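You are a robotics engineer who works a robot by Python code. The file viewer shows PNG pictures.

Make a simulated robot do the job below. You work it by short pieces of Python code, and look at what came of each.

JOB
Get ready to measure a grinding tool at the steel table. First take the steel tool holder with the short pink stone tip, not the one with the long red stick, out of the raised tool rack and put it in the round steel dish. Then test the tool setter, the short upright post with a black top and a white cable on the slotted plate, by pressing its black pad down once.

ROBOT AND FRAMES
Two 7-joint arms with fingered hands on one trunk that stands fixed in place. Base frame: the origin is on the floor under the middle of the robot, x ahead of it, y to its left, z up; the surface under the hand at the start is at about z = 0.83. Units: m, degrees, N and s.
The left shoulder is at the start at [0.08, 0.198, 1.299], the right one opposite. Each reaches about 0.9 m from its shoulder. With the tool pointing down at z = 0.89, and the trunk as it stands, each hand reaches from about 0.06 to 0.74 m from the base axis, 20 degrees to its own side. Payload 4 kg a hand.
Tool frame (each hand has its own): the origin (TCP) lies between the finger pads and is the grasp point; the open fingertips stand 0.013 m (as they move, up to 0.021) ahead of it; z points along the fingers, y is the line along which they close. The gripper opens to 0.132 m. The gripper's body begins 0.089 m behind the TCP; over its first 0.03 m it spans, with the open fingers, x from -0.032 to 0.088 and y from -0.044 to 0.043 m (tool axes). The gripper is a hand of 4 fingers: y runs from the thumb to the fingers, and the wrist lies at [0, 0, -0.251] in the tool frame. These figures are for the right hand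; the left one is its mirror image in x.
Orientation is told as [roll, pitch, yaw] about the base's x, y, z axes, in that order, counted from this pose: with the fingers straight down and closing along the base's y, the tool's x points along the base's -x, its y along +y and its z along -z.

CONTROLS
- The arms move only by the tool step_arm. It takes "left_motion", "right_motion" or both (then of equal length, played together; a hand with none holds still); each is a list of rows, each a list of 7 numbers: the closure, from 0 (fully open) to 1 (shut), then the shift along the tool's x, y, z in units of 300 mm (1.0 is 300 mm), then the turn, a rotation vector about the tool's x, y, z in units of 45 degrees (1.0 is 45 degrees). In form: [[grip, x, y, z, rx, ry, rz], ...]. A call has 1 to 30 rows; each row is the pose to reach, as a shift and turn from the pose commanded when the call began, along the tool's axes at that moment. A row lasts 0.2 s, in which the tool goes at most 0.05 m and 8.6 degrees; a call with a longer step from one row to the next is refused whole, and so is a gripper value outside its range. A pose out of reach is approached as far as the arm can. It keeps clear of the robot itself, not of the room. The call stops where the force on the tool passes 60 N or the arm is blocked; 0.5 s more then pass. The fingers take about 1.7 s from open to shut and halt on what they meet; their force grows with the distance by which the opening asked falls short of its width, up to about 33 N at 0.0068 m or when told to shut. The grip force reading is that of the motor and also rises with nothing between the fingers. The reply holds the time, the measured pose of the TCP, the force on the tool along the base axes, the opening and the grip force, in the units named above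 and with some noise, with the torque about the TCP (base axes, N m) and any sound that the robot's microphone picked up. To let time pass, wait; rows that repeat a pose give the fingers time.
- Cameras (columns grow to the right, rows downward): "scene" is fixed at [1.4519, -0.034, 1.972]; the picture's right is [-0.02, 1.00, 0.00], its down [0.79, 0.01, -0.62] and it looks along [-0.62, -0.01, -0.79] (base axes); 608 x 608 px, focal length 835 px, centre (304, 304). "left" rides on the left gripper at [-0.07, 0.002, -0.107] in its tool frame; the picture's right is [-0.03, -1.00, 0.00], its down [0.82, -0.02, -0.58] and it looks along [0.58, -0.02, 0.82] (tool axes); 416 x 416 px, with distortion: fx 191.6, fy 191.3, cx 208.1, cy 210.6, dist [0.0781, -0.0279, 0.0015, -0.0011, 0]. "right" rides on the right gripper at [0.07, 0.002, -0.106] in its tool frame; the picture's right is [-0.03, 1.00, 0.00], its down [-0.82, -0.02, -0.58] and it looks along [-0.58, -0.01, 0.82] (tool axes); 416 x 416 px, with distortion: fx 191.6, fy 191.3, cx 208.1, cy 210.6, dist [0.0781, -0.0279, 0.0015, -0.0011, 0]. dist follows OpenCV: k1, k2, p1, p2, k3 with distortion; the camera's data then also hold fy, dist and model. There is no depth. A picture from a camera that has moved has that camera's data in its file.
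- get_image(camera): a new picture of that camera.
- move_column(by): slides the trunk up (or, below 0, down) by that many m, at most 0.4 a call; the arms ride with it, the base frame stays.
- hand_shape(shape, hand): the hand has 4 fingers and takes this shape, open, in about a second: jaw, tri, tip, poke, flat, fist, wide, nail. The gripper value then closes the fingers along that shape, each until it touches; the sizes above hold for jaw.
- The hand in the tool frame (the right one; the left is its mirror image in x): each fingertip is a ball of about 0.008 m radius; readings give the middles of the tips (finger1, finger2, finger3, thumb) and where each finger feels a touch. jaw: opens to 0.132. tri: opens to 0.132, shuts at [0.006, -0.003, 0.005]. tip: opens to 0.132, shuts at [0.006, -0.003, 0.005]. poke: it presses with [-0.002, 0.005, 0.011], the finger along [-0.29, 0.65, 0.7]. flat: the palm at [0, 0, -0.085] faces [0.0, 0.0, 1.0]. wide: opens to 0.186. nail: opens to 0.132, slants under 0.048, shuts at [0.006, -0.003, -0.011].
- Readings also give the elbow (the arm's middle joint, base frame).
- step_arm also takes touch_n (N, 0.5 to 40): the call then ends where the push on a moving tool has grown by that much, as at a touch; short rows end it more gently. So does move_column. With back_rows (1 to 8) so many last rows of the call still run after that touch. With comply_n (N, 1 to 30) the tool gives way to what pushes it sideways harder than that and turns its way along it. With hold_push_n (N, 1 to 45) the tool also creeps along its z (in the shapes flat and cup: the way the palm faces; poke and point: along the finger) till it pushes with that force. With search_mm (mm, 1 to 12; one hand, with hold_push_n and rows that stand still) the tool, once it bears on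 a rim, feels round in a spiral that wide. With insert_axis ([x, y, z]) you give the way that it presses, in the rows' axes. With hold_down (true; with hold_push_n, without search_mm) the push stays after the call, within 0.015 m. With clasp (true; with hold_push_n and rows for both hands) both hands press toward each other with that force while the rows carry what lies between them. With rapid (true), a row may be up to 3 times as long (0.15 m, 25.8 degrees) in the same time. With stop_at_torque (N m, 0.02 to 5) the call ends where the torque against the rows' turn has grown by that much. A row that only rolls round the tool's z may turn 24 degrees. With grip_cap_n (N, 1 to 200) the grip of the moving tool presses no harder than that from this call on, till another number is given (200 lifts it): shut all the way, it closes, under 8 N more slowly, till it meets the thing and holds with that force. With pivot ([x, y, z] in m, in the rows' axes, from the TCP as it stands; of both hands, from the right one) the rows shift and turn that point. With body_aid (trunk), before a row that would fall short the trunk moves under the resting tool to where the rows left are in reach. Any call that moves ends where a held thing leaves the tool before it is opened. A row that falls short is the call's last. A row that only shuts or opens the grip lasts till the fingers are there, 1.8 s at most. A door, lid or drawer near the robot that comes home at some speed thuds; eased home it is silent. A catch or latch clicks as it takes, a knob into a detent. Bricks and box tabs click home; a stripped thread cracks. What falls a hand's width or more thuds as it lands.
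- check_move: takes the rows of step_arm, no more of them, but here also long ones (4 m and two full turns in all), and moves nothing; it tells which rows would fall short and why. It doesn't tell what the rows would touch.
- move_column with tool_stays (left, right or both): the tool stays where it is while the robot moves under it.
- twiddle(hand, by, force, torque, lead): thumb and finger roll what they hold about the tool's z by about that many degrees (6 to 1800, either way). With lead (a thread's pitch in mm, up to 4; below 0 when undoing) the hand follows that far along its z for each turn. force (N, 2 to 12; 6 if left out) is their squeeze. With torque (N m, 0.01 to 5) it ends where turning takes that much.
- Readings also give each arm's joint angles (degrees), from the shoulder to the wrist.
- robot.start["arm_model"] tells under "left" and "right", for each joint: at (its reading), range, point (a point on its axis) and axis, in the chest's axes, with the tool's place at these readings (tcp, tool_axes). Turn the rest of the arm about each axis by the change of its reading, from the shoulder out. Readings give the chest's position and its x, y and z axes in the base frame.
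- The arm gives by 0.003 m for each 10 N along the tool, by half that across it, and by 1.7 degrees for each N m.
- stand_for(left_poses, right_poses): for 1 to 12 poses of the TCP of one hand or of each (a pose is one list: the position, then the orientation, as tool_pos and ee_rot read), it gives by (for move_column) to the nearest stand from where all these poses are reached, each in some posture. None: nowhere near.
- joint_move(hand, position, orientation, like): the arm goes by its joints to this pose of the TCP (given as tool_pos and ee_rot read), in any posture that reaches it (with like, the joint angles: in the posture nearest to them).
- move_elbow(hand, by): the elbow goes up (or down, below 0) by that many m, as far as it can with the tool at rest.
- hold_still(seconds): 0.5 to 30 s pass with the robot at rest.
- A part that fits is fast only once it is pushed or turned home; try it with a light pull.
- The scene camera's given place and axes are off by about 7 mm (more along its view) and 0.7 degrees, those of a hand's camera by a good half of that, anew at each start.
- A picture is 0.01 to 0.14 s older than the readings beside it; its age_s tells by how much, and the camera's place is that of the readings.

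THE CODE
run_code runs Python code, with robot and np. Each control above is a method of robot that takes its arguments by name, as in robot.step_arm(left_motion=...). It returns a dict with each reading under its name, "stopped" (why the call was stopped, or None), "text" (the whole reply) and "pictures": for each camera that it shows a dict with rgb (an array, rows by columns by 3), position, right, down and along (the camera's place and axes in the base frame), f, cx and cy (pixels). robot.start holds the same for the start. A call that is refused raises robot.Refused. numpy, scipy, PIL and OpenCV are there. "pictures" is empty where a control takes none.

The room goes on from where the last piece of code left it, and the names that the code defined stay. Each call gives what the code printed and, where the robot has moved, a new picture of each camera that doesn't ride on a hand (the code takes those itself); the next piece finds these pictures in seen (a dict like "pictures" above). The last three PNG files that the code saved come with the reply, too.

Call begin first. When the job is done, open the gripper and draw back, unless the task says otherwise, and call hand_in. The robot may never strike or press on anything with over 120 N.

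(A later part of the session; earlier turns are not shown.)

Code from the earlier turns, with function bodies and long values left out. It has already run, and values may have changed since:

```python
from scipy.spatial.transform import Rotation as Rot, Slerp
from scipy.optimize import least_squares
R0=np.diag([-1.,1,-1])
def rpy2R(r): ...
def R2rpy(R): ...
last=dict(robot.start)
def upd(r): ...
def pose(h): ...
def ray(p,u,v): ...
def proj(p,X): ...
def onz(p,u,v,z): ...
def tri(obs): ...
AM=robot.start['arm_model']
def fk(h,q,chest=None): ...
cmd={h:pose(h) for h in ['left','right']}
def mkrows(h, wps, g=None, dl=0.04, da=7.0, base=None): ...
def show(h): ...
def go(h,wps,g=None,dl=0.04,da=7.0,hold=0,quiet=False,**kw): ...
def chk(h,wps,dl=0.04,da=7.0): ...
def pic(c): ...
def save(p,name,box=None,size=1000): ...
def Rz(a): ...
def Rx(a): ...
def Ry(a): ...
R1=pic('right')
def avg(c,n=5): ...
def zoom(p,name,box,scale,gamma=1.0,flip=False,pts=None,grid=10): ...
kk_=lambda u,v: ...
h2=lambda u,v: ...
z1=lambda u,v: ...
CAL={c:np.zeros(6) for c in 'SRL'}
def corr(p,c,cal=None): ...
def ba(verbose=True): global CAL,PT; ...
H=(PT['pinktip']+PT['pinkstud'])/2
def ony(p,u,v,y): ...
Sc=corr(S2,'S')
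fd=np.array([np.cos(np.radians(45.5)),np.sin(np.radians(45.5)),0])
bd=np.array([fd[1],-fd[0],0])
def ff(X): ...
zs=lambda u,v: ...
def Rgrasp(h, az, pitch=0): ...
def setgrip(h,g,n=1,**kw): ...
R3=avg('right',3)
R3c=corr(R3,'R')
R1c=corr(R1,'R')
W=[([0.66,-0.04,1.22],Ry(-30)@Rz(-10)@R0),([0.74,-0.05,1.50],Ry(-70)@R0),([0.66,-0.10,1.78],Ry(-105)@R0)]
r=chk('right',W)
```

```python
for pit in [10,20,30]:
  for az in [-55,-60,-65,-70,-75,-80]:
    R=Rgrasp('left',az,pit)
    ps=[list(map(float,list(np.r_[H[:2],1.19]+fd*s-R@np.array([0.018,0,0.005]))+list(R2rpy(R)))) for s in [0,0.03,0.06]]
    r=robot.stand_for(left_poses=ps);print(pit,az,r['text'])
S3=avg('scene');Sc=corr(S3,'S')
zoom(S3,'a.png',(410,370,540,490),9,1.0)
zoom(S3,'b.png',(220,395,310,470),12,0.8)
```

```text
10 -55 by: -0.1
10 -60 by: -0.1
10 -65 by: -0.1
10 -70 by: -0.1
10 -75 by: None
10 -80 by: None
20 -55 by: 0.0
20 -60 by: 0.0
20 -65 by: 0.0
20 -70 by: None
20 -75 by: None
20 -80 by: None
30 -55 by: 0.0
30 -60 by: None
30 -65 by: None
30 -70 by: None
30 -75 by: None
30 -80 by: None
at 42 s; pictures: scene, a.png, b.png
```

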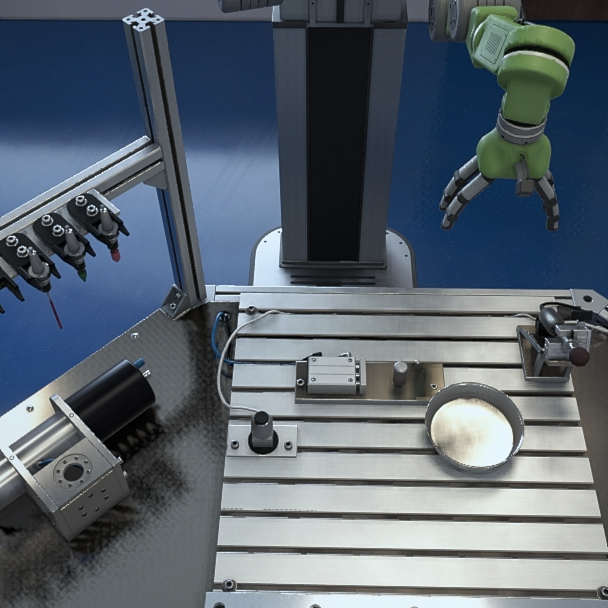

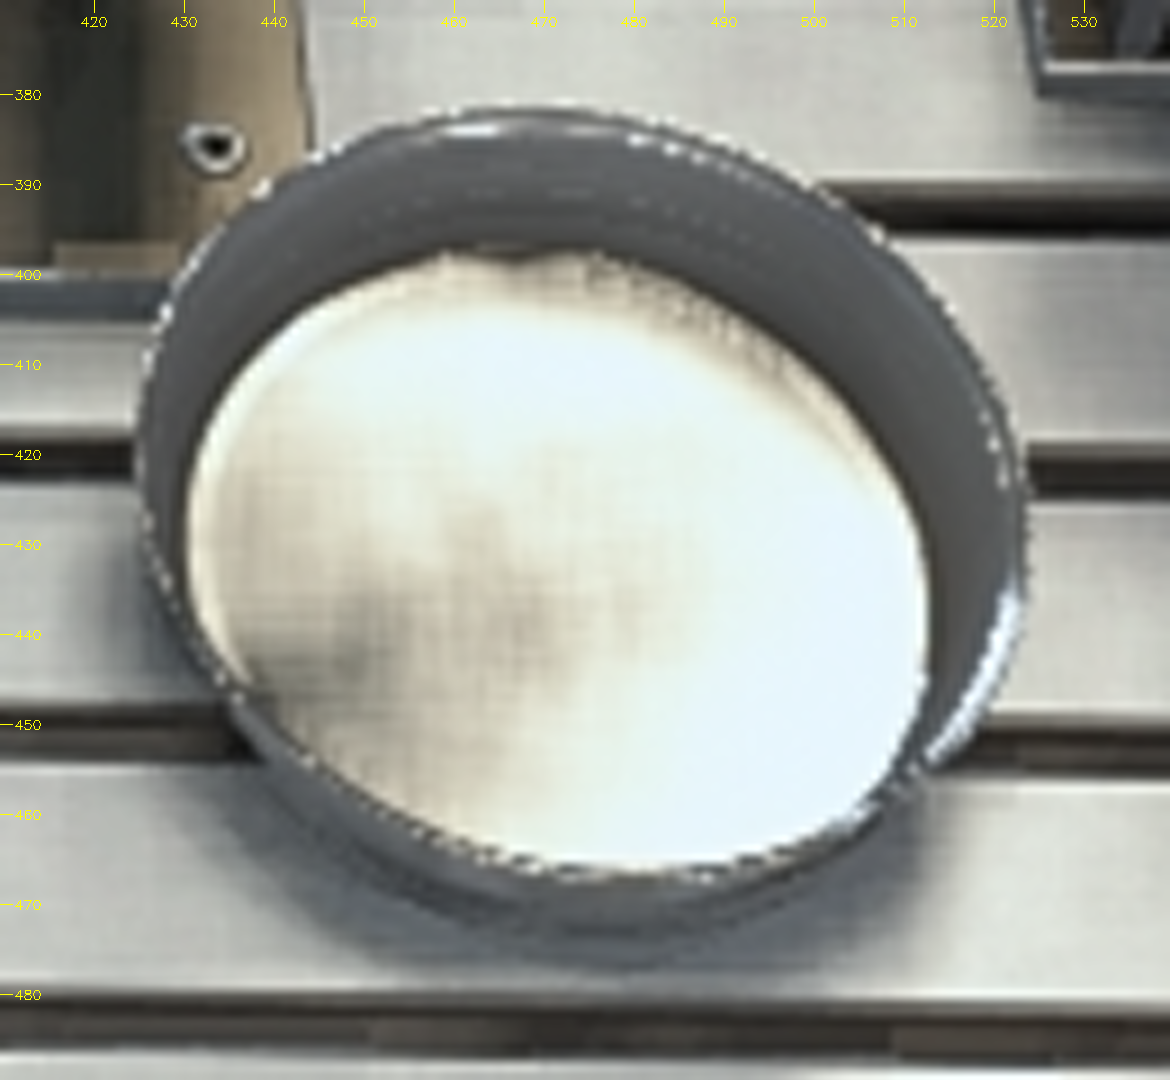

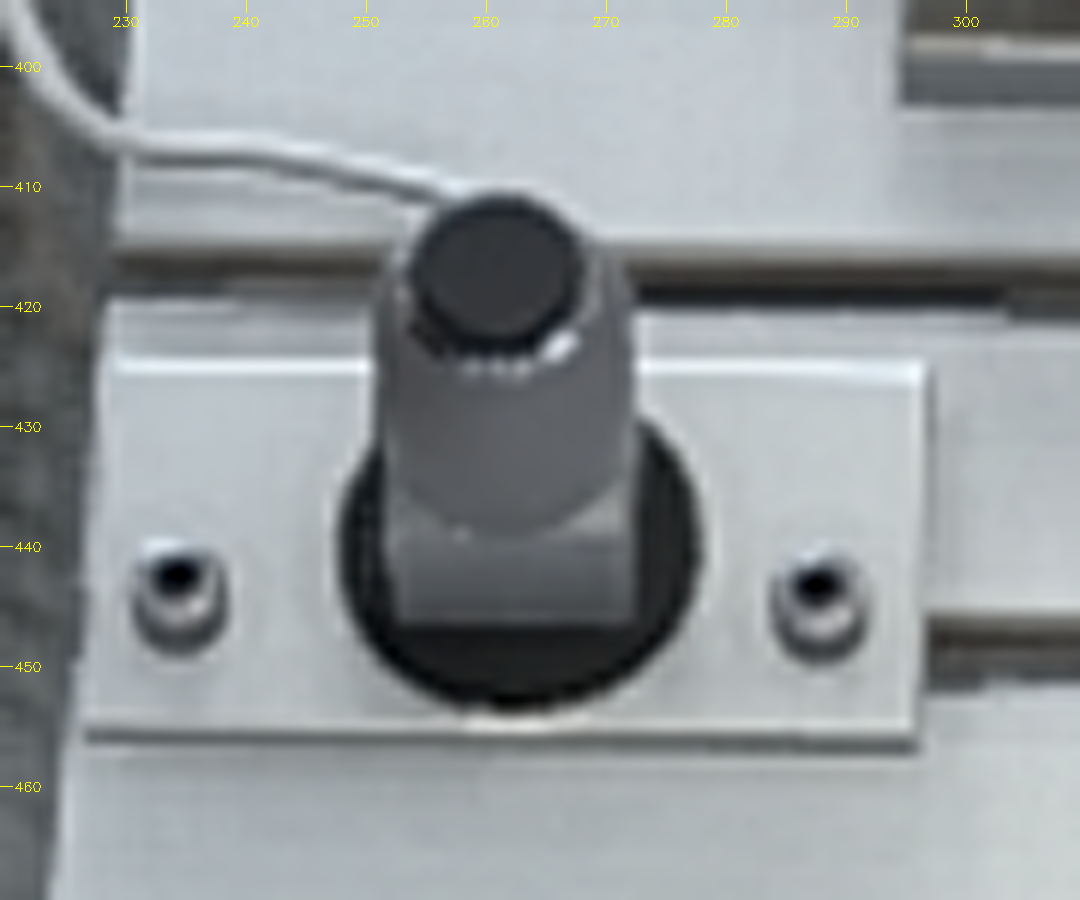

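```python
def ik(h,p,R,q0,chest=None,w=0.0005):
    rg=np.array(AM[h]['range']);q0=np.clip(q0,rg[:,0]+1,rg[:,1]-1)
    def res(q):
        P,Rt=fk(h,q,chest)
        return np.r_[(P[-1]-p)*10,Rot.from_matrix(Rt@R.T).as_rotvec(),w*np.radians(q-q0)]
    s=least_squares(res,q0,bounds=(rg[:,0],rg[:,1]))
    return s.x,np.linalg.norm(s.fun[:6])
def iks(h,p,R,chest=None,n=14):
    rs=np.random.RandomState(0);out=[]
    for i in range(n):
        q0=np.r_[0,55,35,25,rs.uniform(-160,160,3)]
        q,e=ik(h,p,R,q0,chest)
        if e<0.003 and not any(np.abs(q[4:]-o[4:]).max()<25 for o in out): out.append(q)
    return out
Rg=Rgrasp('left',-60,18)
GP=np.array([0.018,0,0.005])
G=np.r_[H[:2],1.191]
for q in iks('left',G-Rg@GP,Rg): print('grasp',q.round(0)); print(fk('left',q)[0][2:])
pre=G-Rg@GP-Rg[:,2]*0.07
for q in iks('left',pre,Rg): print('pre',q.round(0))
cmd['left']=pose('left')
W=[([0.68,0.12,1.19],Rgrasp('left',0,55)),([0.70,-0.08,1.22],Rgrasp('left',-45,30)),(pre+[0.02,0.03,0.01],Rg)]
r=chk('left',W)
rows,poses=mkrows('left',W)
q=np.array(last['left_joint angles'])
for p_,R_ in poses:
    q,e=ik('left',p_,R_,q);print(q.round(0),round(e,3))
```

```text
grasp [-32.  41.  48.  21.  53. -54.  66.]
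[[ 0.1732  0.1394  1.1908]
 [ 0.3168  0.0504  1.2222]
 [ 0.4052 -0.0044  1.2198]
 [ 0.572  -0.1078  1.2873]
 [ 0.6052 -0.1655  1.2657]
 [ 0.6915 -0.3149  1.2097]]
grasp [ -32.   41.   45.   25. -157.   55. -142.]
[[ 0.1736  0.1391  1.1913]
 [ 0.3183  0.0495  1.2146]
 [ 0.4067 -0.0054  1.2149]
 [ 0.572  -0.1079  1.2874]
 [ 0.6052 -0.1655  1.2657]
 [ 0.6915 -0.3149  1.2097]]
pre [-28.  23.  65.  30.  55. -65.  74.]
pre [ -28.   25.   58.   38. -162.   68. -141.]
18 left hand would fall short: row 14, 15, 16, 17, 18 (row 14: joint 5 at its end (1 is at the shoulder); short by 0.026 m and 6.0 degrees; another posture of the arm reaches the last pose; with body_aid the robot looks for a place from which the rows are in reach)
left fingertips at the last pose, as now bent (base frame): [[0.747, -0.199, 1.257], [0.741, -0.189, 1.223], [0.613, -0.263, 1.223], [0.619, -0.273, 1.257]]
[   1.   30.   77.   15.  113.  156. -158.] 0.0
[  -1.   27.   76.   24.  116.  153. -153.] 0.0
[  -3.   25.   74.   32.  119.  148. -148.] 0.0
[  -5.   24.   71.   39.  122.  143. -142.] 0.0
[  -7.   23.   68.   45.  124.  137. -136.] 0.0
[ -10.   22.   66.   51.  127.  130. -131.] 0.0
[ -11.   21.   64.   54.  133.  127. -131.] 0.0
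[ -11.   20.   63.   57.  139.  123. -131.] 0.0
[ -12.   20.   61.   59.  145.  118. -131.] 0.0
[ -13.   20.   59.   61.  151.  114. -132.] 0.0
[ -13.   20.   57.   62.  158.  109. -133.] 0.0
[ -14.   22.   54.   63.  164.  105. -135.] 0.0
[ -14.   54.  -12.  105.  164.  113. -140.] 0.003
[ -17.   55.  -12.  103.  164.  111. -141.] 0.079
[ -21.   56.  -12.  101.  164.  108. -139.] 0.13
[ -24.   57.  -12.  100.  164.  104. -137.] 0.182
[ -28.   58.  -12.   97.  164.   99. -135.] 0.235
[ -32.   59.  -12.   94.  164.   94. -132.] 0.29
at 42 s; pictures: scene
```

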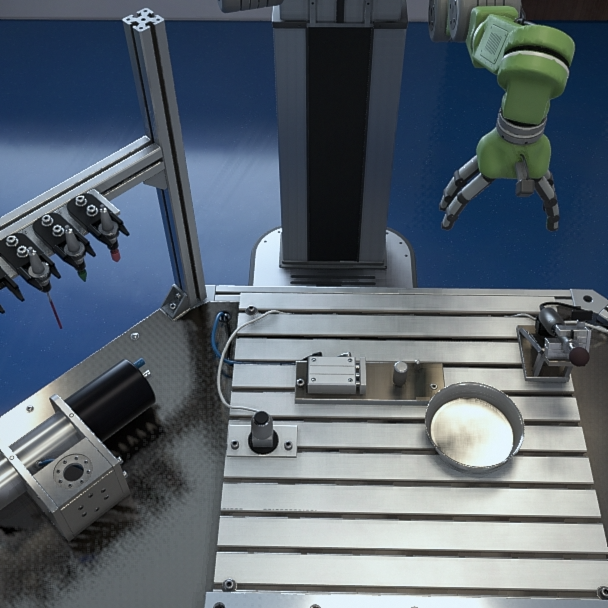

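```python
W=[([0.70,0.17,1.24],Rgrasp('left',0,50)),([0.84,0.12,1.36],Rgrasp('left',-5,5))]
r=chk('left',W)
if 'every row' in r['text']:
    go('left',W,hold=1)
    r=upd(robot.move_column(by=-0.09));show('left');print(last['chest position'])
    cmd['left']=pose('left');cmd['right']=pose('right')
    Rg=Rgrasp('left',-63,12)
    for p_,R_ in [([0.82,0.0,1.25],Rgrasp('left',-20,12)),(G-Rg@GP,Rg),(G-Rg@GP+fd*0.05,Rg)]:
        print([q.round(0) for q in iks('left',np.array(p_),R_)])
```

```text
13 every row is in reach
left fingertips at the last pose, as now bent (base frame): [[0.852, 0.193, 1.378], [0.849, 0.194, 1.342], [0.836, 0.046, 1.342], [0.839, 0.046, 1.378]]
left pos [0.84, 0.1174, 1.3622] rot [0.6, -85.1, -5.5] F [-0.1, 0.6, 0.5] T [0.02, 0.02, 0.01] w 0.1311 gf 0.1 q [-6.5, 37.1, 42.1, 57.7, 161.7, 60.3, -104.8] elb [0.3504, 0.1656, 1.1874]
left pos [0.8382, 0.1183, 1.2727] rot [1.1, -85.1, -6.0] F [-0.3, 0.6, 0.4] T [-0.01, 0.0, 0.01] w 0.1311 gf 0.0 q [-6.6, 36.6, 42.0, 57.9, 161.8, 59.9, -104.7] elb [0.346, 0.17, 1.0992]
[0.0039, 0.0008, 1.2319]
[array([-13.,  35.,  80.,   2.,  23., -46.,  91.])]
[array([-30.,  47.,  47.,  22.,  60., -57.,  65.]), array([ -30.,   47.,   44.,   26., -152.,   59., -145.])]
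[array([-26.,  52.,  41.,  21.,  66., -60.,  60.]), array([ -26.,   52.,   38.,   25., -147.,   61., -151.])]
at 47 s; pictures: scene
```

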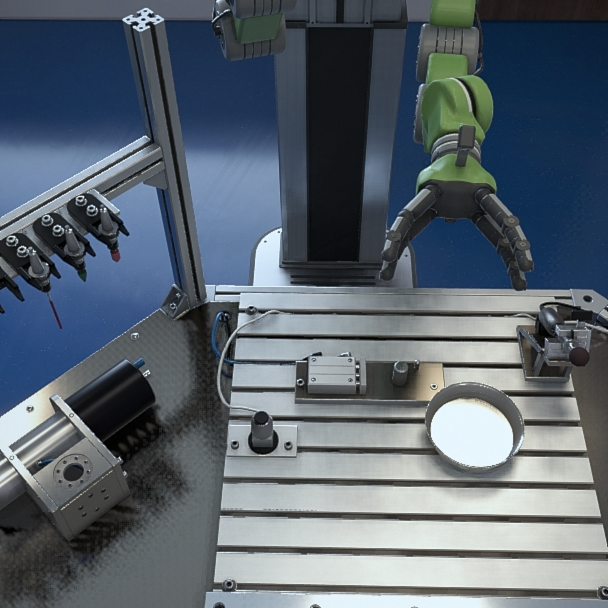

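```python
pt=[0.83,0.06,1.27];Rt=Rgrasp('left',-20,12)
sol=iks('left',np.array(pt),Rt);print([s.round() for s in sol])
q1=[s for s in sol if s[5]<0][0]
q0=np.array(last['left_joint angles'])
for t in np.linspace(0,1,6): print(fk('left',q0+(q1-q0)*t)[0][-1])
r=upd(robot.joint_move(hand='left',position=pt,orientation=list(map(float,R2rpy(Rt))),like=list(map(float,q1))))
print(r['stopped']);show('left');cmd['left']=pose('left')
L1=avg('left',3);save(L1,'a.png')
```

```text
[array([ -6.,  38.,  79.,   2.,  34., -50.,  85.])]
[0.8335 0.1176 1.2756]
[0.8331 0.1889 1.3662]
[0.8107 0.1717 1.4469]
[0.8053 0.0965 1.4612]
[0.8213 0.0376 1.3896]
[0.83 0.06 1.27]
None
left pos [0.8285, 0.0595, 1.2708] rot [-0.4, -77.8, -19.8] F [-0.3, 0.0, 0.5] T [-0.02, -0.01, 0.01] w 0.1311 gf 0.0 q [-6.0, 33.2, 74.3, 15.2, 33.6, -54.4, 88.0] elb [0.3199, 0.1746, 1.1887]
at 51 s; pictures: scene, a.png
```

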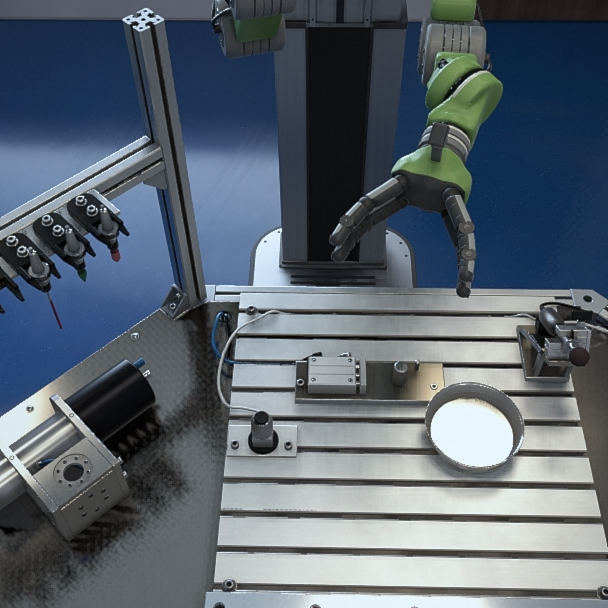

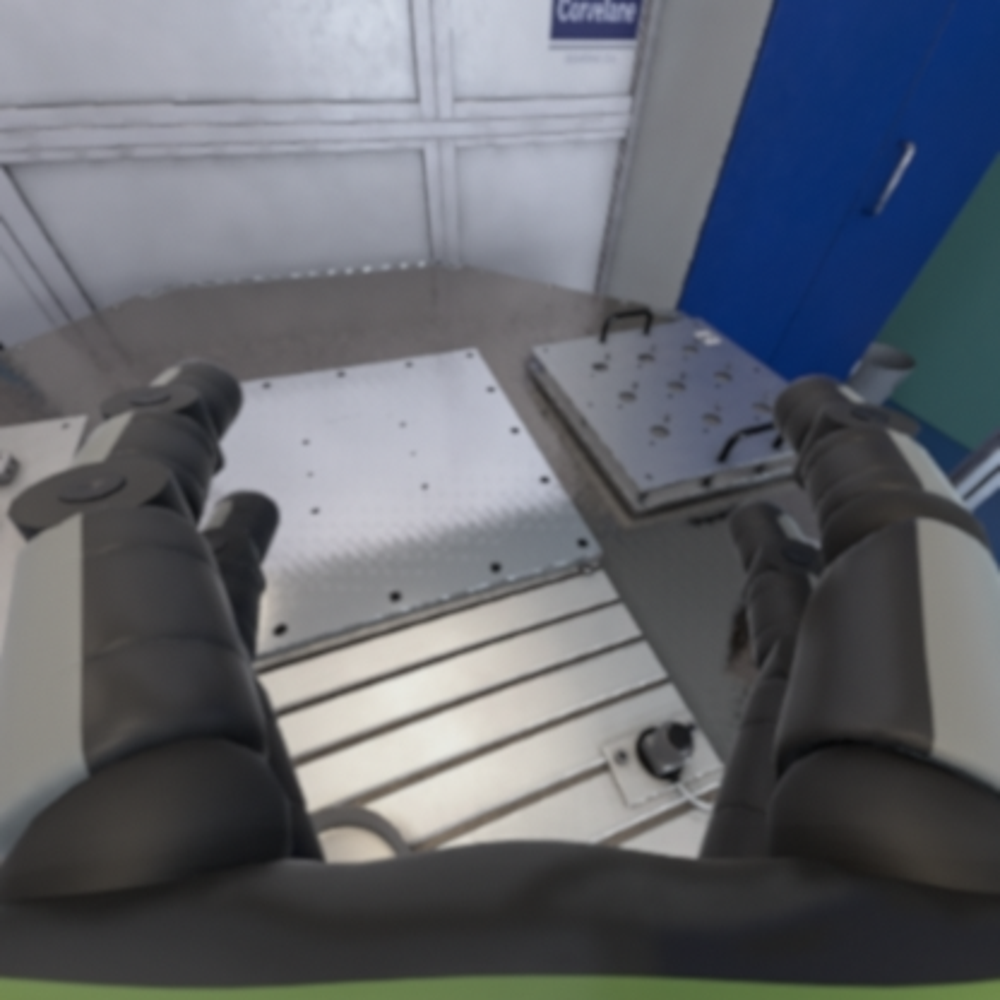

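```python
setgrip('left',0.72,1)
tcp=G-Rg@GP
pre=tcp-Rg[:,2]*0.07+fd*0.01
W=[([0.74,-0.12,1.25],Rgrasp('left',-50,12)),(pre,Rg)]
r=chk('left',W)
if 'every row' in r['text']:
    go('left',W,hold=2,dl=0.03)
    print(pre)
    L2=avg('left',4);save(L2,'a.png')
    S4=avg('scene',4);zoom(S4,'b.png',(40,130,240,300),6,0.7)
```

```text
10 every row is in reach
left fingertips at the last pose, as now bent (base frame): [[0.691, -0.242, 1.24], [0.688, -0.236, 1.204], [0.651, -0.255, 1.204], [0.652, -0.264, 1.239]]
!! stopped None err 0.006040990198346239 0.11234893840891669
time_s: 57.0
left_tool_pos: [0.669, -0.2469, 1.219]
left_ee_rot: [-0.2, -78.0, -62.7]
left_wrist_force: [-0.5, -0.5, -0.4]
left_mean force: [-0.13, -0.38, 0.24]
left_torque: [0.02, -0.02, -0.01]
left_gripper_width: 0.0363
left_grip_force: 0.0
left_shape: tip
left_fingertips: [[-0.0182, 0.0264, 0.0045], [0.0173, 0.0262, 0.0047], [0.0181, -0.0258, 0.0049], [-0.0179, -0.0263, 0.0052]]
left_joint angles: [-25.5, 27.7, 71.3, 19.6, 64.2, -63.5, 66.0]
left_elbow: [0.2972, 0.0934, 1.1578]
right_tool_pos: [0.6568, -0.1052, 1.6885]
right_ee_rot: [178.5, -74.7, -178.6]
right_wrist_force: [0.8, 0.7, 0.2]
right_mean force: [-0.02, 0.01, -0.1]
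right_torque: [0.0, -0.01, 0.0]
right_gripper_width: 0.1319
right_grip_force: 0.0
right_shape: jaw
right_fingertips: [[0.0183, 0.0738, 0.0049], [-0.0184, 0.0743, 0.0049], [-0.0185, -0.0738, 0.0045], [0.0183, -0.0735, 0.0051]]
right_joint angles: [-15.9, 71.1, 58.1, 43.4, 140.6, 79.8, 69.9]
right_elbow: [0.3351, -0.1248, 1.3269]
left joints allow a turn about the tool's z of: [250.0, -110.0]
trunk travel left (down, up): [-0.656, 0.184]
chest position: [0.0044, -0.0006, 1.2452]
chest axes: [[1.0, 0.0, -0.0032], [0.0, 1.0, 0.0003], [0.0032, -0.0003, 1.0]]
left pos [0.669, -0.2469, 1.219] rot [-0.2, -78.0, -62.7] F [-0.5, -0.5, -0.4] T [0.02, -0.02, -0.01] w 0.0363 gf 0.0 q [-25.5, 27.7, 71.3, 19.6, 64.2, -63.5, 66.0] elb [0.2972, 0.0934, 1.1578]
[ 0.6665 -0.2451  1.2242]
at 57 s; pictures: scene, a.png, b.png
```

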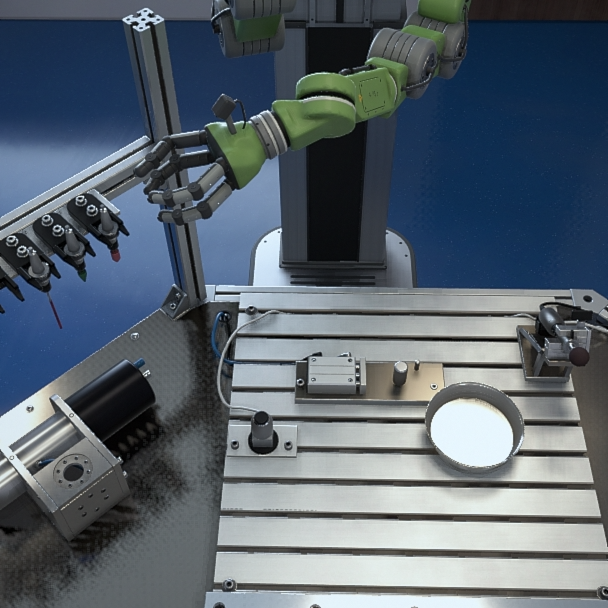

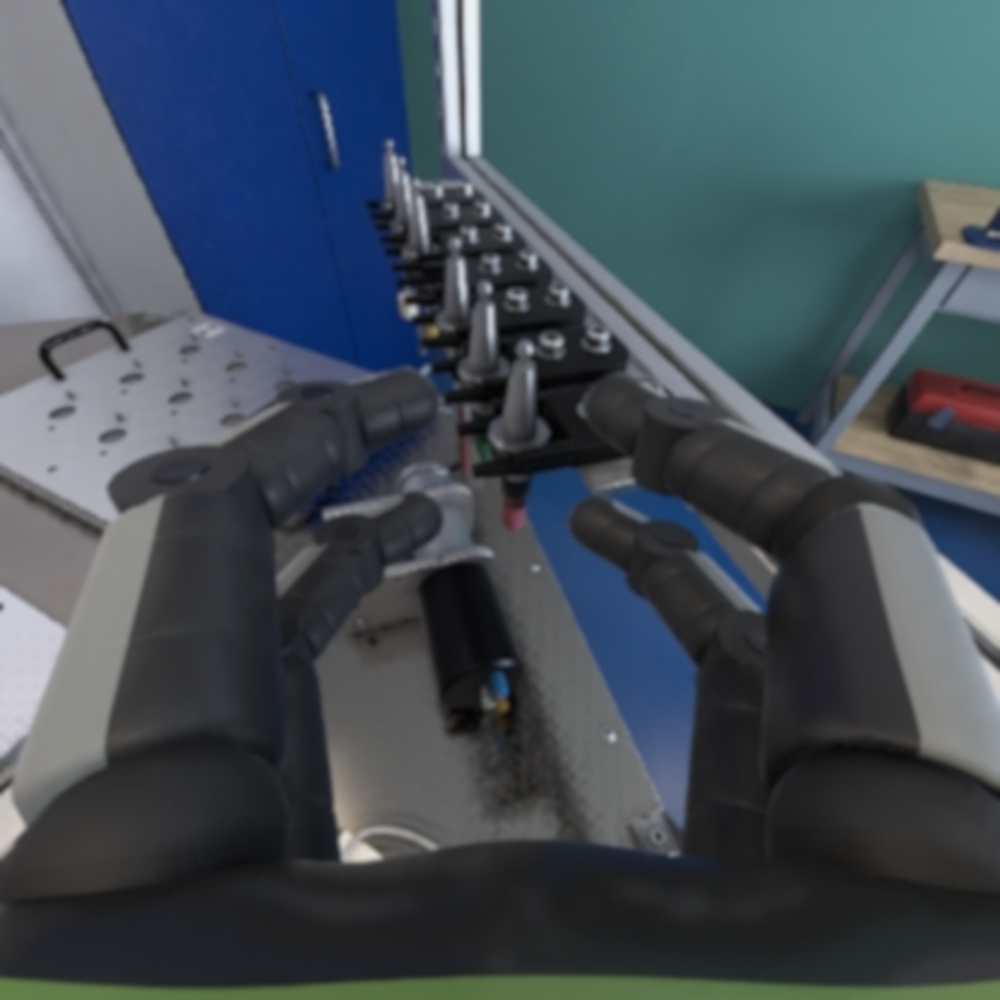

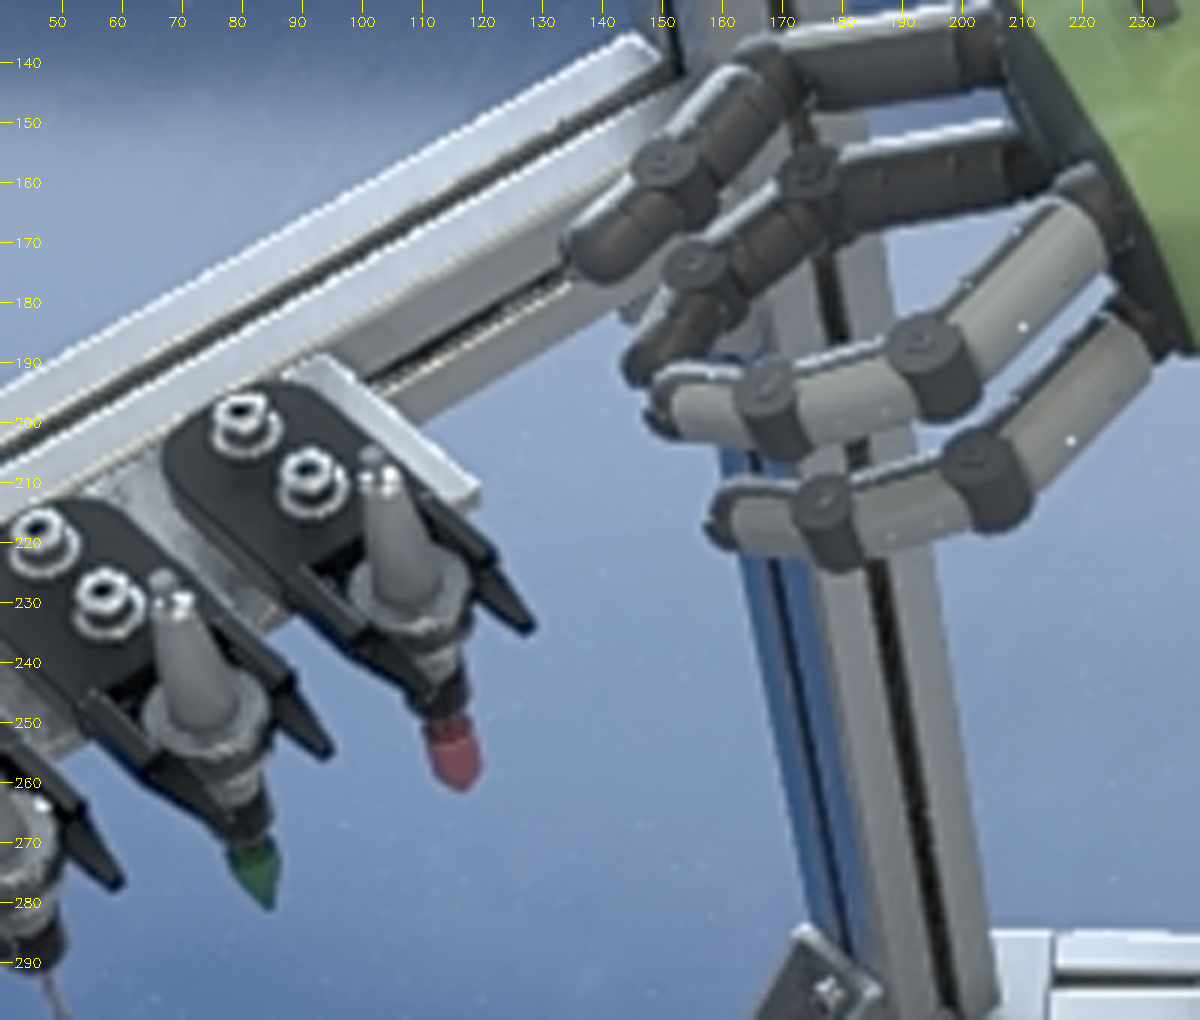

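```python
def tips(h):
    p_,R_=pose(h);return p_+np.array(last[h+'_fingertips'])@R_.T
T2=tips('left');print(T2)
pts=np.vstack([T2,PT['pinkstud'],PT['pinktip'],PT['screw1'],PT['screw2'],PT['greenstud'],np.r_[H[:2],1.1776]])
zoom(L2,'a.png',(150,105,280,245),8,0.6,pts=proj(corr(L2,'L'),pts))
zoom(S4,'b.png',(90,150,190,240),12,0.7,pts=proj(corr(S4,'S'),pts))
print(proj(corr(L2,'L'),pts),proj(corr(S4,'S'),pts))
```

```text
[[ 0.6962 -0.2422  1.2358]
 [ 0.6928 -0.2359  1.2011]
 [ 0.6465 -0.2596  1.2003]
 [ 0.6496 -0.2667  1.2354]]
[[168.3738 162.221 ]
 [173.6833 210.4558]
 [246.8428 212.7326]
 [256.2127 164.3665]
 [224.0006 141.7284]
 [216.3372 219.2534]
 [275.503  161.0259]
 [252.0361 163.2514]
 [205.6274 117.0993]
 [220.328  177.7217]] [[154.7519 198.2661]
 [163.8383 215.8629]
 [150.5452 191.1574]
 [140.6915 172.9633]
 [101.4657 204.9609]
 [116.3146 261.3232]
 [ 79.5846 197.8422]
 [ 90.6493 207.4915]
 [ 66.6063 226.1278]
 [107.1643 226.8134]]
at 57 s; pictures: a.png, b.png
```

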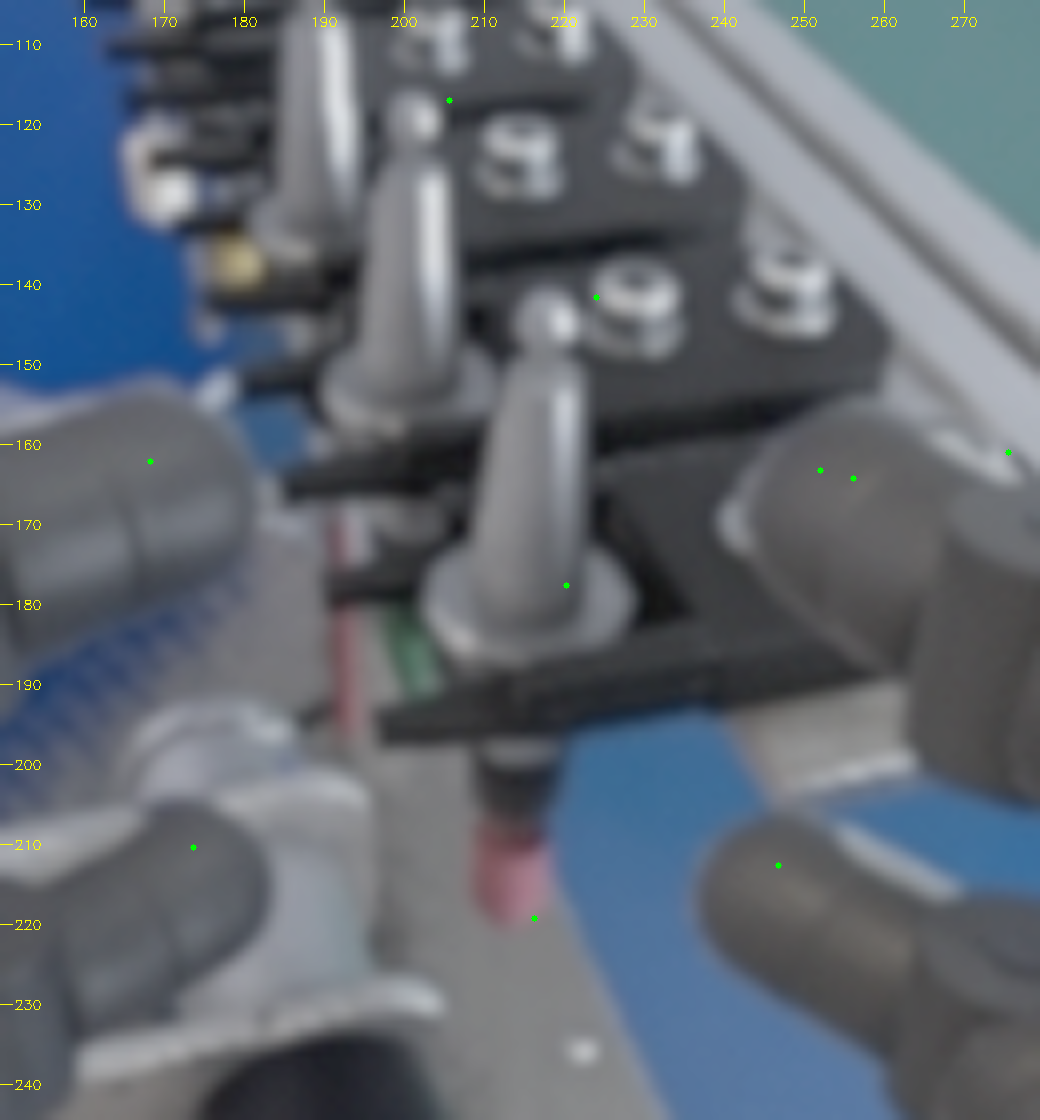

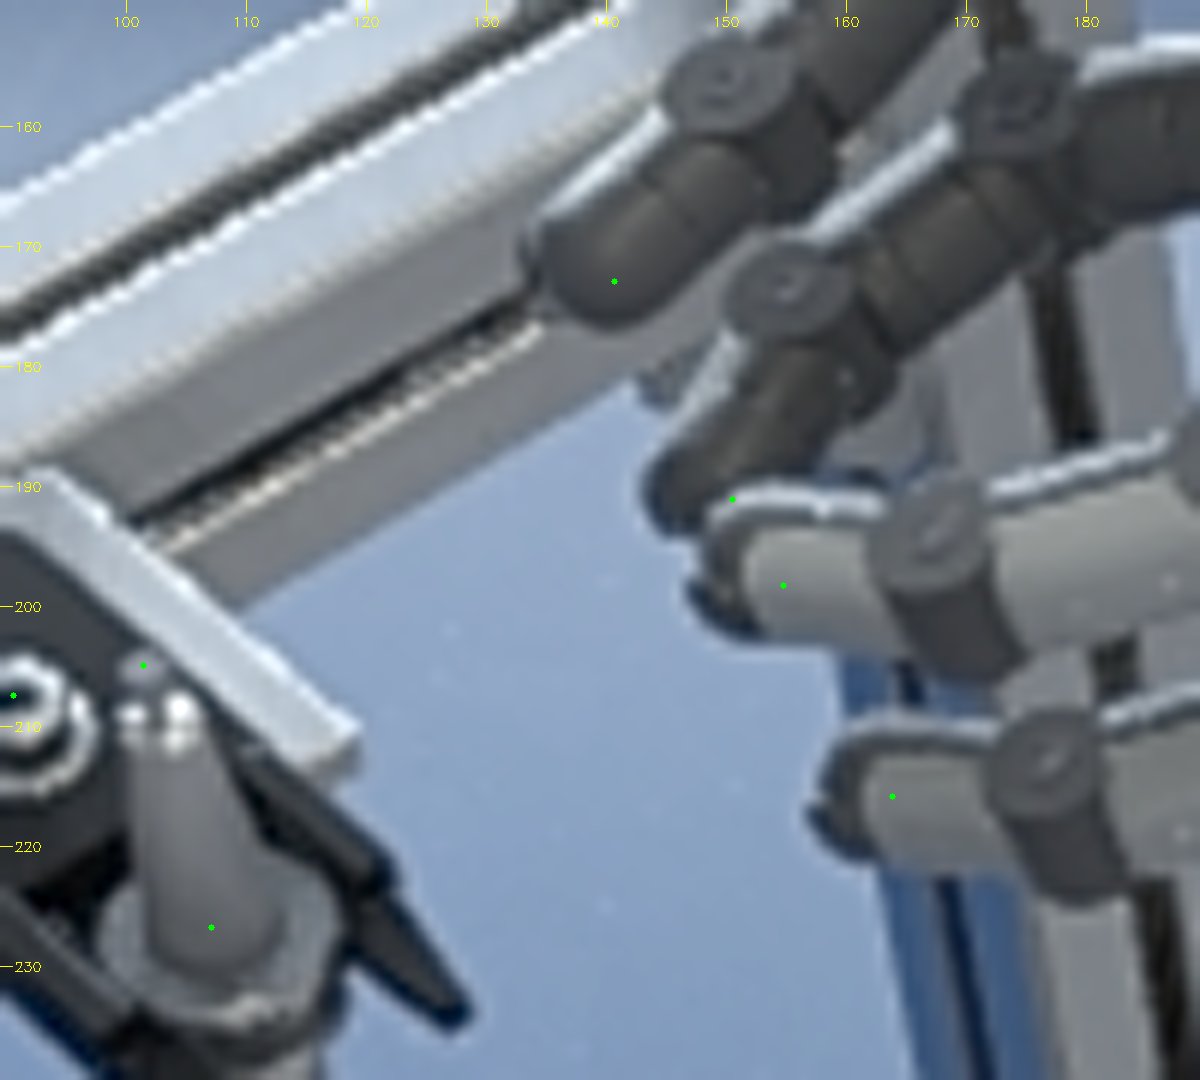

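```python
def local(Lobs,Sobs,Ltips,Stips):
    # Lobs: list of (pic,{name:(u,v)}), Sobs {name:(u,v)}, tips: list of (pic,X,(u,v))
    names=list(Sobs)
    def mk(x):
        return {'L':x[:6],'S':CAL['S']},x[6:9]
    def res(x):
        cal,off=mk(x);X=dict(zip(names,x[9:].reshape(-1,3)));out=[]
        Sx=corr(S4,'S',cal)
        for p,d in Lobs:
            for n,uv in d.items(): out+=list((proj(corr(p,'L',cal),X[n])-uv)/0.7)
        for n,uv in Sobs.items(): out+=list((proj(Sx,X[n]+off)-uv)/0.4)
        for p,Xk,uv in Ltips: out+=list((proj(corr(p,'L',cal),Xk)-uv)/0.9)
        for Xk,uv in Stips: out+=list((proj(Sx,Xk+off)-uv)/0.8)
        for n in names:
            if n in PT: out+=list((X[n]+off-PT[n])/0.004)
        out+=list(x[:6]/np.array([.003]*3+[.007]*3))+list(off/0.005)
        return np.array(out)
    x0=np.r_[np.zeros(9),np.concatenate([PT.get(n,H) for n in names])]
    s=least_squares(res,x0,x_scale=0.01)
    print('cal',s.x[:6],'off',s.x[6:9],'rms',np.sqrt(np.mean(s.fun**2)),np.abs(s.fun).max())
    X=dict(zip(names,s.x[9:].reshape(-1,3)))
    for n in X: print(n,X[n])
    return s.x[:6],s.x[6:9],X
PT['flange']=np.r_[H[:2],1.1776]
PT['gscrew2']=PT['screw2']+bd*0.0533;PT['gscrew1']=PT['screw1']+bd*0.0533
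Sobs={'pinkstud':(101.5,205.1),'pinktip':(116.3,261.2),'greenstud':(66.6,226.2),'flange':(107.9,226.9),'gscrew2':(56.7,227.8)}
Lobs=[(L2,{'pinkstud':(218,141.8),'pinktip':(213,219),'greenstud':(201,116.8),'flange':(215.8,179.8),'gscrew2':(228.8,138.6)})]
Tn=lambda h,w: pose(h)[0]+np.array([[-0.018,w,0.005],[0.018,w,0.005],[0.018,-w,0.005],[-0.018,-w,0.005]])@pose(h)[1].T
T2=Tn('left',0.0262)
Ltips=[(L2,T2[i],uv) for i,uv in enumerate([(169,166),(172.8,215.4),(247.4,217),(256.3,167.2)])]
Stips=[(T2[i],uv) for i,uv in enumerate([(154,196.4),(163.7,215),(149.3,189.2),(140.3,171)])]
calL,off,XL=local(Lobs,Sobs,Ltips,Stips)
```

```text
cal [-0.0011  0.0033  0.0062 -0.0059 -0.0035 -0.0002] off [-0.0043 -0.0013 -0.0012] rms 0.49780869054191423 2.0629098999593727
pinkstud [ 0.6958 -0.3125  1.2191]
pinktip [ 0.6964 -0.313   1.1119]
greenstud [ 0.7336 -0.3499  1.2191]
flange [ 0.6951 -0.312   1.1782]
gscrew2 [ 0.7095 -0.3742  1.1908]
at 57 s; pictures: none, as the robot has not moved
```

```python
setgrip('left',0.765,1)
show('left')
cmd['left']=pose('left')
G=np.array([0.6957,-0.3124,1.193])
tcp=G-Rg@GP
tgt=tcp-Rg[:,2]*0.028+np.array([0,0,0.002])
go('left',[(tgt,Rg)],dl=0.01,hold=2,touch_n=4)
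print(tgt,last['left_fingertips'])
L3=avg('left',4);S5=avg('scene',4)
CAL['L']=calL
w=np.abs(np.array(last['left_fingertips'])[:,1]).mean()
T3=Tn('left',w)
pts=np.vstack([T3]+list(XL.values()))
zoom(L3,'a.png',(150,105,280,255),8,0.6,pts=proj(corr(L3,'L'),pts))
zoom(S5,'b.png',(75,165,175,255),12,0.7,pts=proj(corr(S5,'S'),pts+off))
print(proj(corr(L3,'L'),pts),proj(corr(S5,'S'),pts+off))
```

```text
left pos [0.6689, -0.2471, 1.2189] rot [-0.1, -78.0, -62.7] F [-0.1, -0.2, 0.6] T [0.02, 0.01, 0.0] w 0.0305 gf 0.0 q [-25.5, 27.7, 71.3, 19.6, 64.2, -63.5, 66.0] elb [0.2972, 0.0934, 1.1578]
left pos [0.6828, -0.2859, 1.2219] rot [-0.1, -78.0, -62.8] F [-0.9, 0.2, -0.2] T [-0.01, 0.01, -0.01] w 0.0314 gf 0.1 q [-28.5, 37.8, 61.9, 15.9, 61.6, -58.7, 64.2] elb [0.3117, 0.0729, 1.1776]
[ 0.6827 -0.287   1.2195] [[-0.0183, 0.024, 0.0055], [0.018, 0.023, 0.0051], [0.0189, -0.0235, 0.0053], [-0.018, -0.0234, 0.005]]
[[172.5179 166.9601]
 [176.9148 215.3947]
 [243.5183 216.7805]
 [251.623  168.8502]
 [211.6825 173.2534]
 [207.9239 248.4325]
 [193.1941 139.0092]
 [210.4071 210.8912]
 [225.2795 160.4054]] [[120.4189 201.0477]
 [130.8111 218.9244]
 [119.4599 195.989 ]
 [109.0112 177.9213]
 [101.5291 205.1438]
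 [116.158  261.1145]
 [ 66.5676 226.1561]
 [107.9878 226.996 ]
 [ 56.6242 227.6926]]
at 60 s; pictures: scene, a.png, b.png
```

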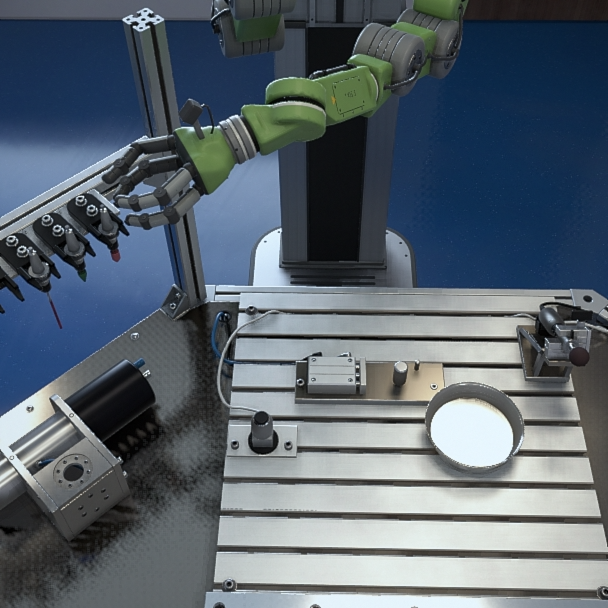

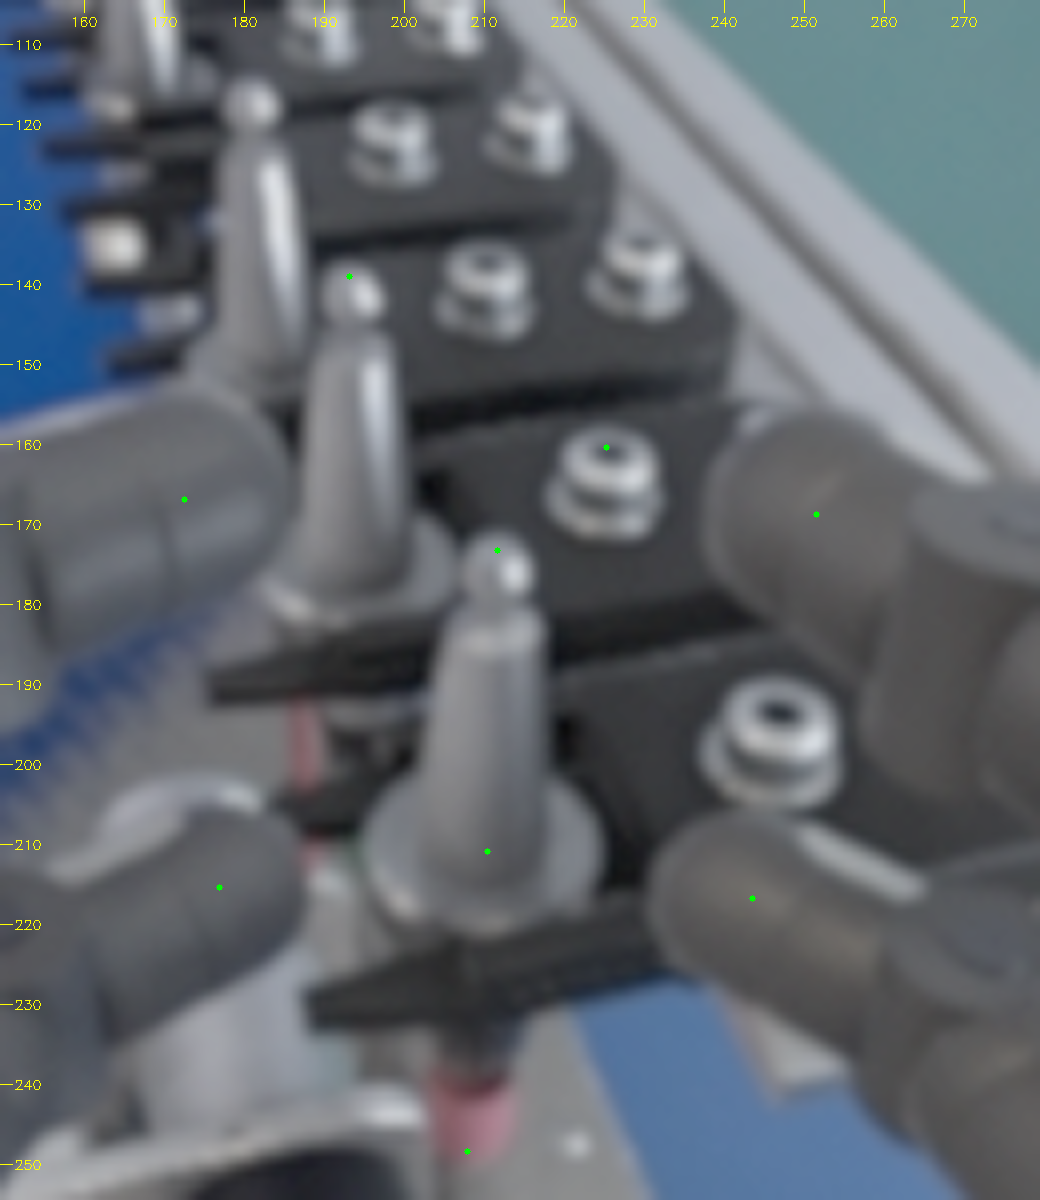

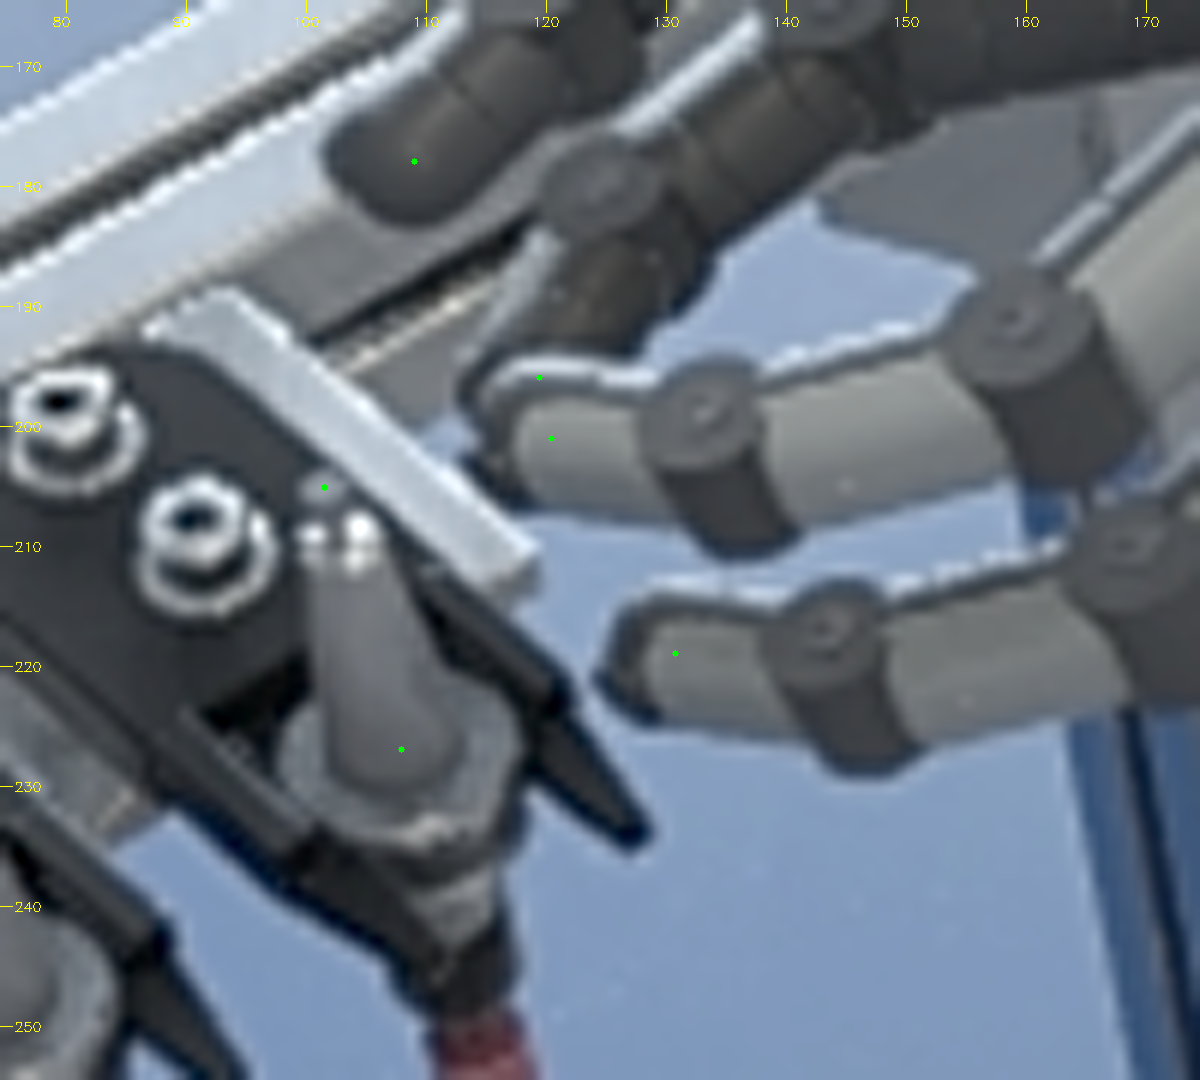

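```python
G=np.array([0.6957,-0.3124,1.1925])
tcp=G-Rg@GP
cmd['left']=pose('left')
go('left',[(tcp+[0,0,0.001],Rg)],dl=0.007,hold=2,touch_n=3)
print(tcp,last['left_fingertips'],last['left_mean force'])
def view(boxL=(150,135,280,285),boxS=(65,165,165,265),marks=True):
    L=avg('left',3);S=avg('scene',3)
    T=tips('left');pts=np.vstack([T,(T[1]+T[2])/2]+list(XL.values()))
    zoom(L,'a.png',boxL,7,0.6,pts=proj(corr(L,'L'),pts) if marks else None)
    zoom(S,'b.png',boxS,10,0.7,pts=proj(corr(S,'S'),pts+off) if marks else None)
    print('pinch centre',(T[1]+T[2])/2)
    return L,S
L4,S6=view()
```

```text
left pos [0.6966, -0.3101, 1.2126] rot [-0.1, -78.0, -62.7] F [0.6, 0.2, 0.1] T [-0.02, -0.01, -0.03] w 0.0314 gf 0.1 q [-30.0, 45.5, 52.1, 14.8, 61.0, -54.9, 61.3] elb [0.3234, 0.0579, 1.1853]
[ 0.6952 -0.3114  1.2111] [[-0.0183, 0.024, 0.0055], [0.018, 0.023, 0.0051], [0.0189, -0.0235, 0.0053], [-0.018, -0.0234, 0.005]] [0.37, -0.2, -0.23]
pinch centre [ 0.6969 -0.3113  1.1935]
at 62 s; pictures: scene, a.png, b.png
```

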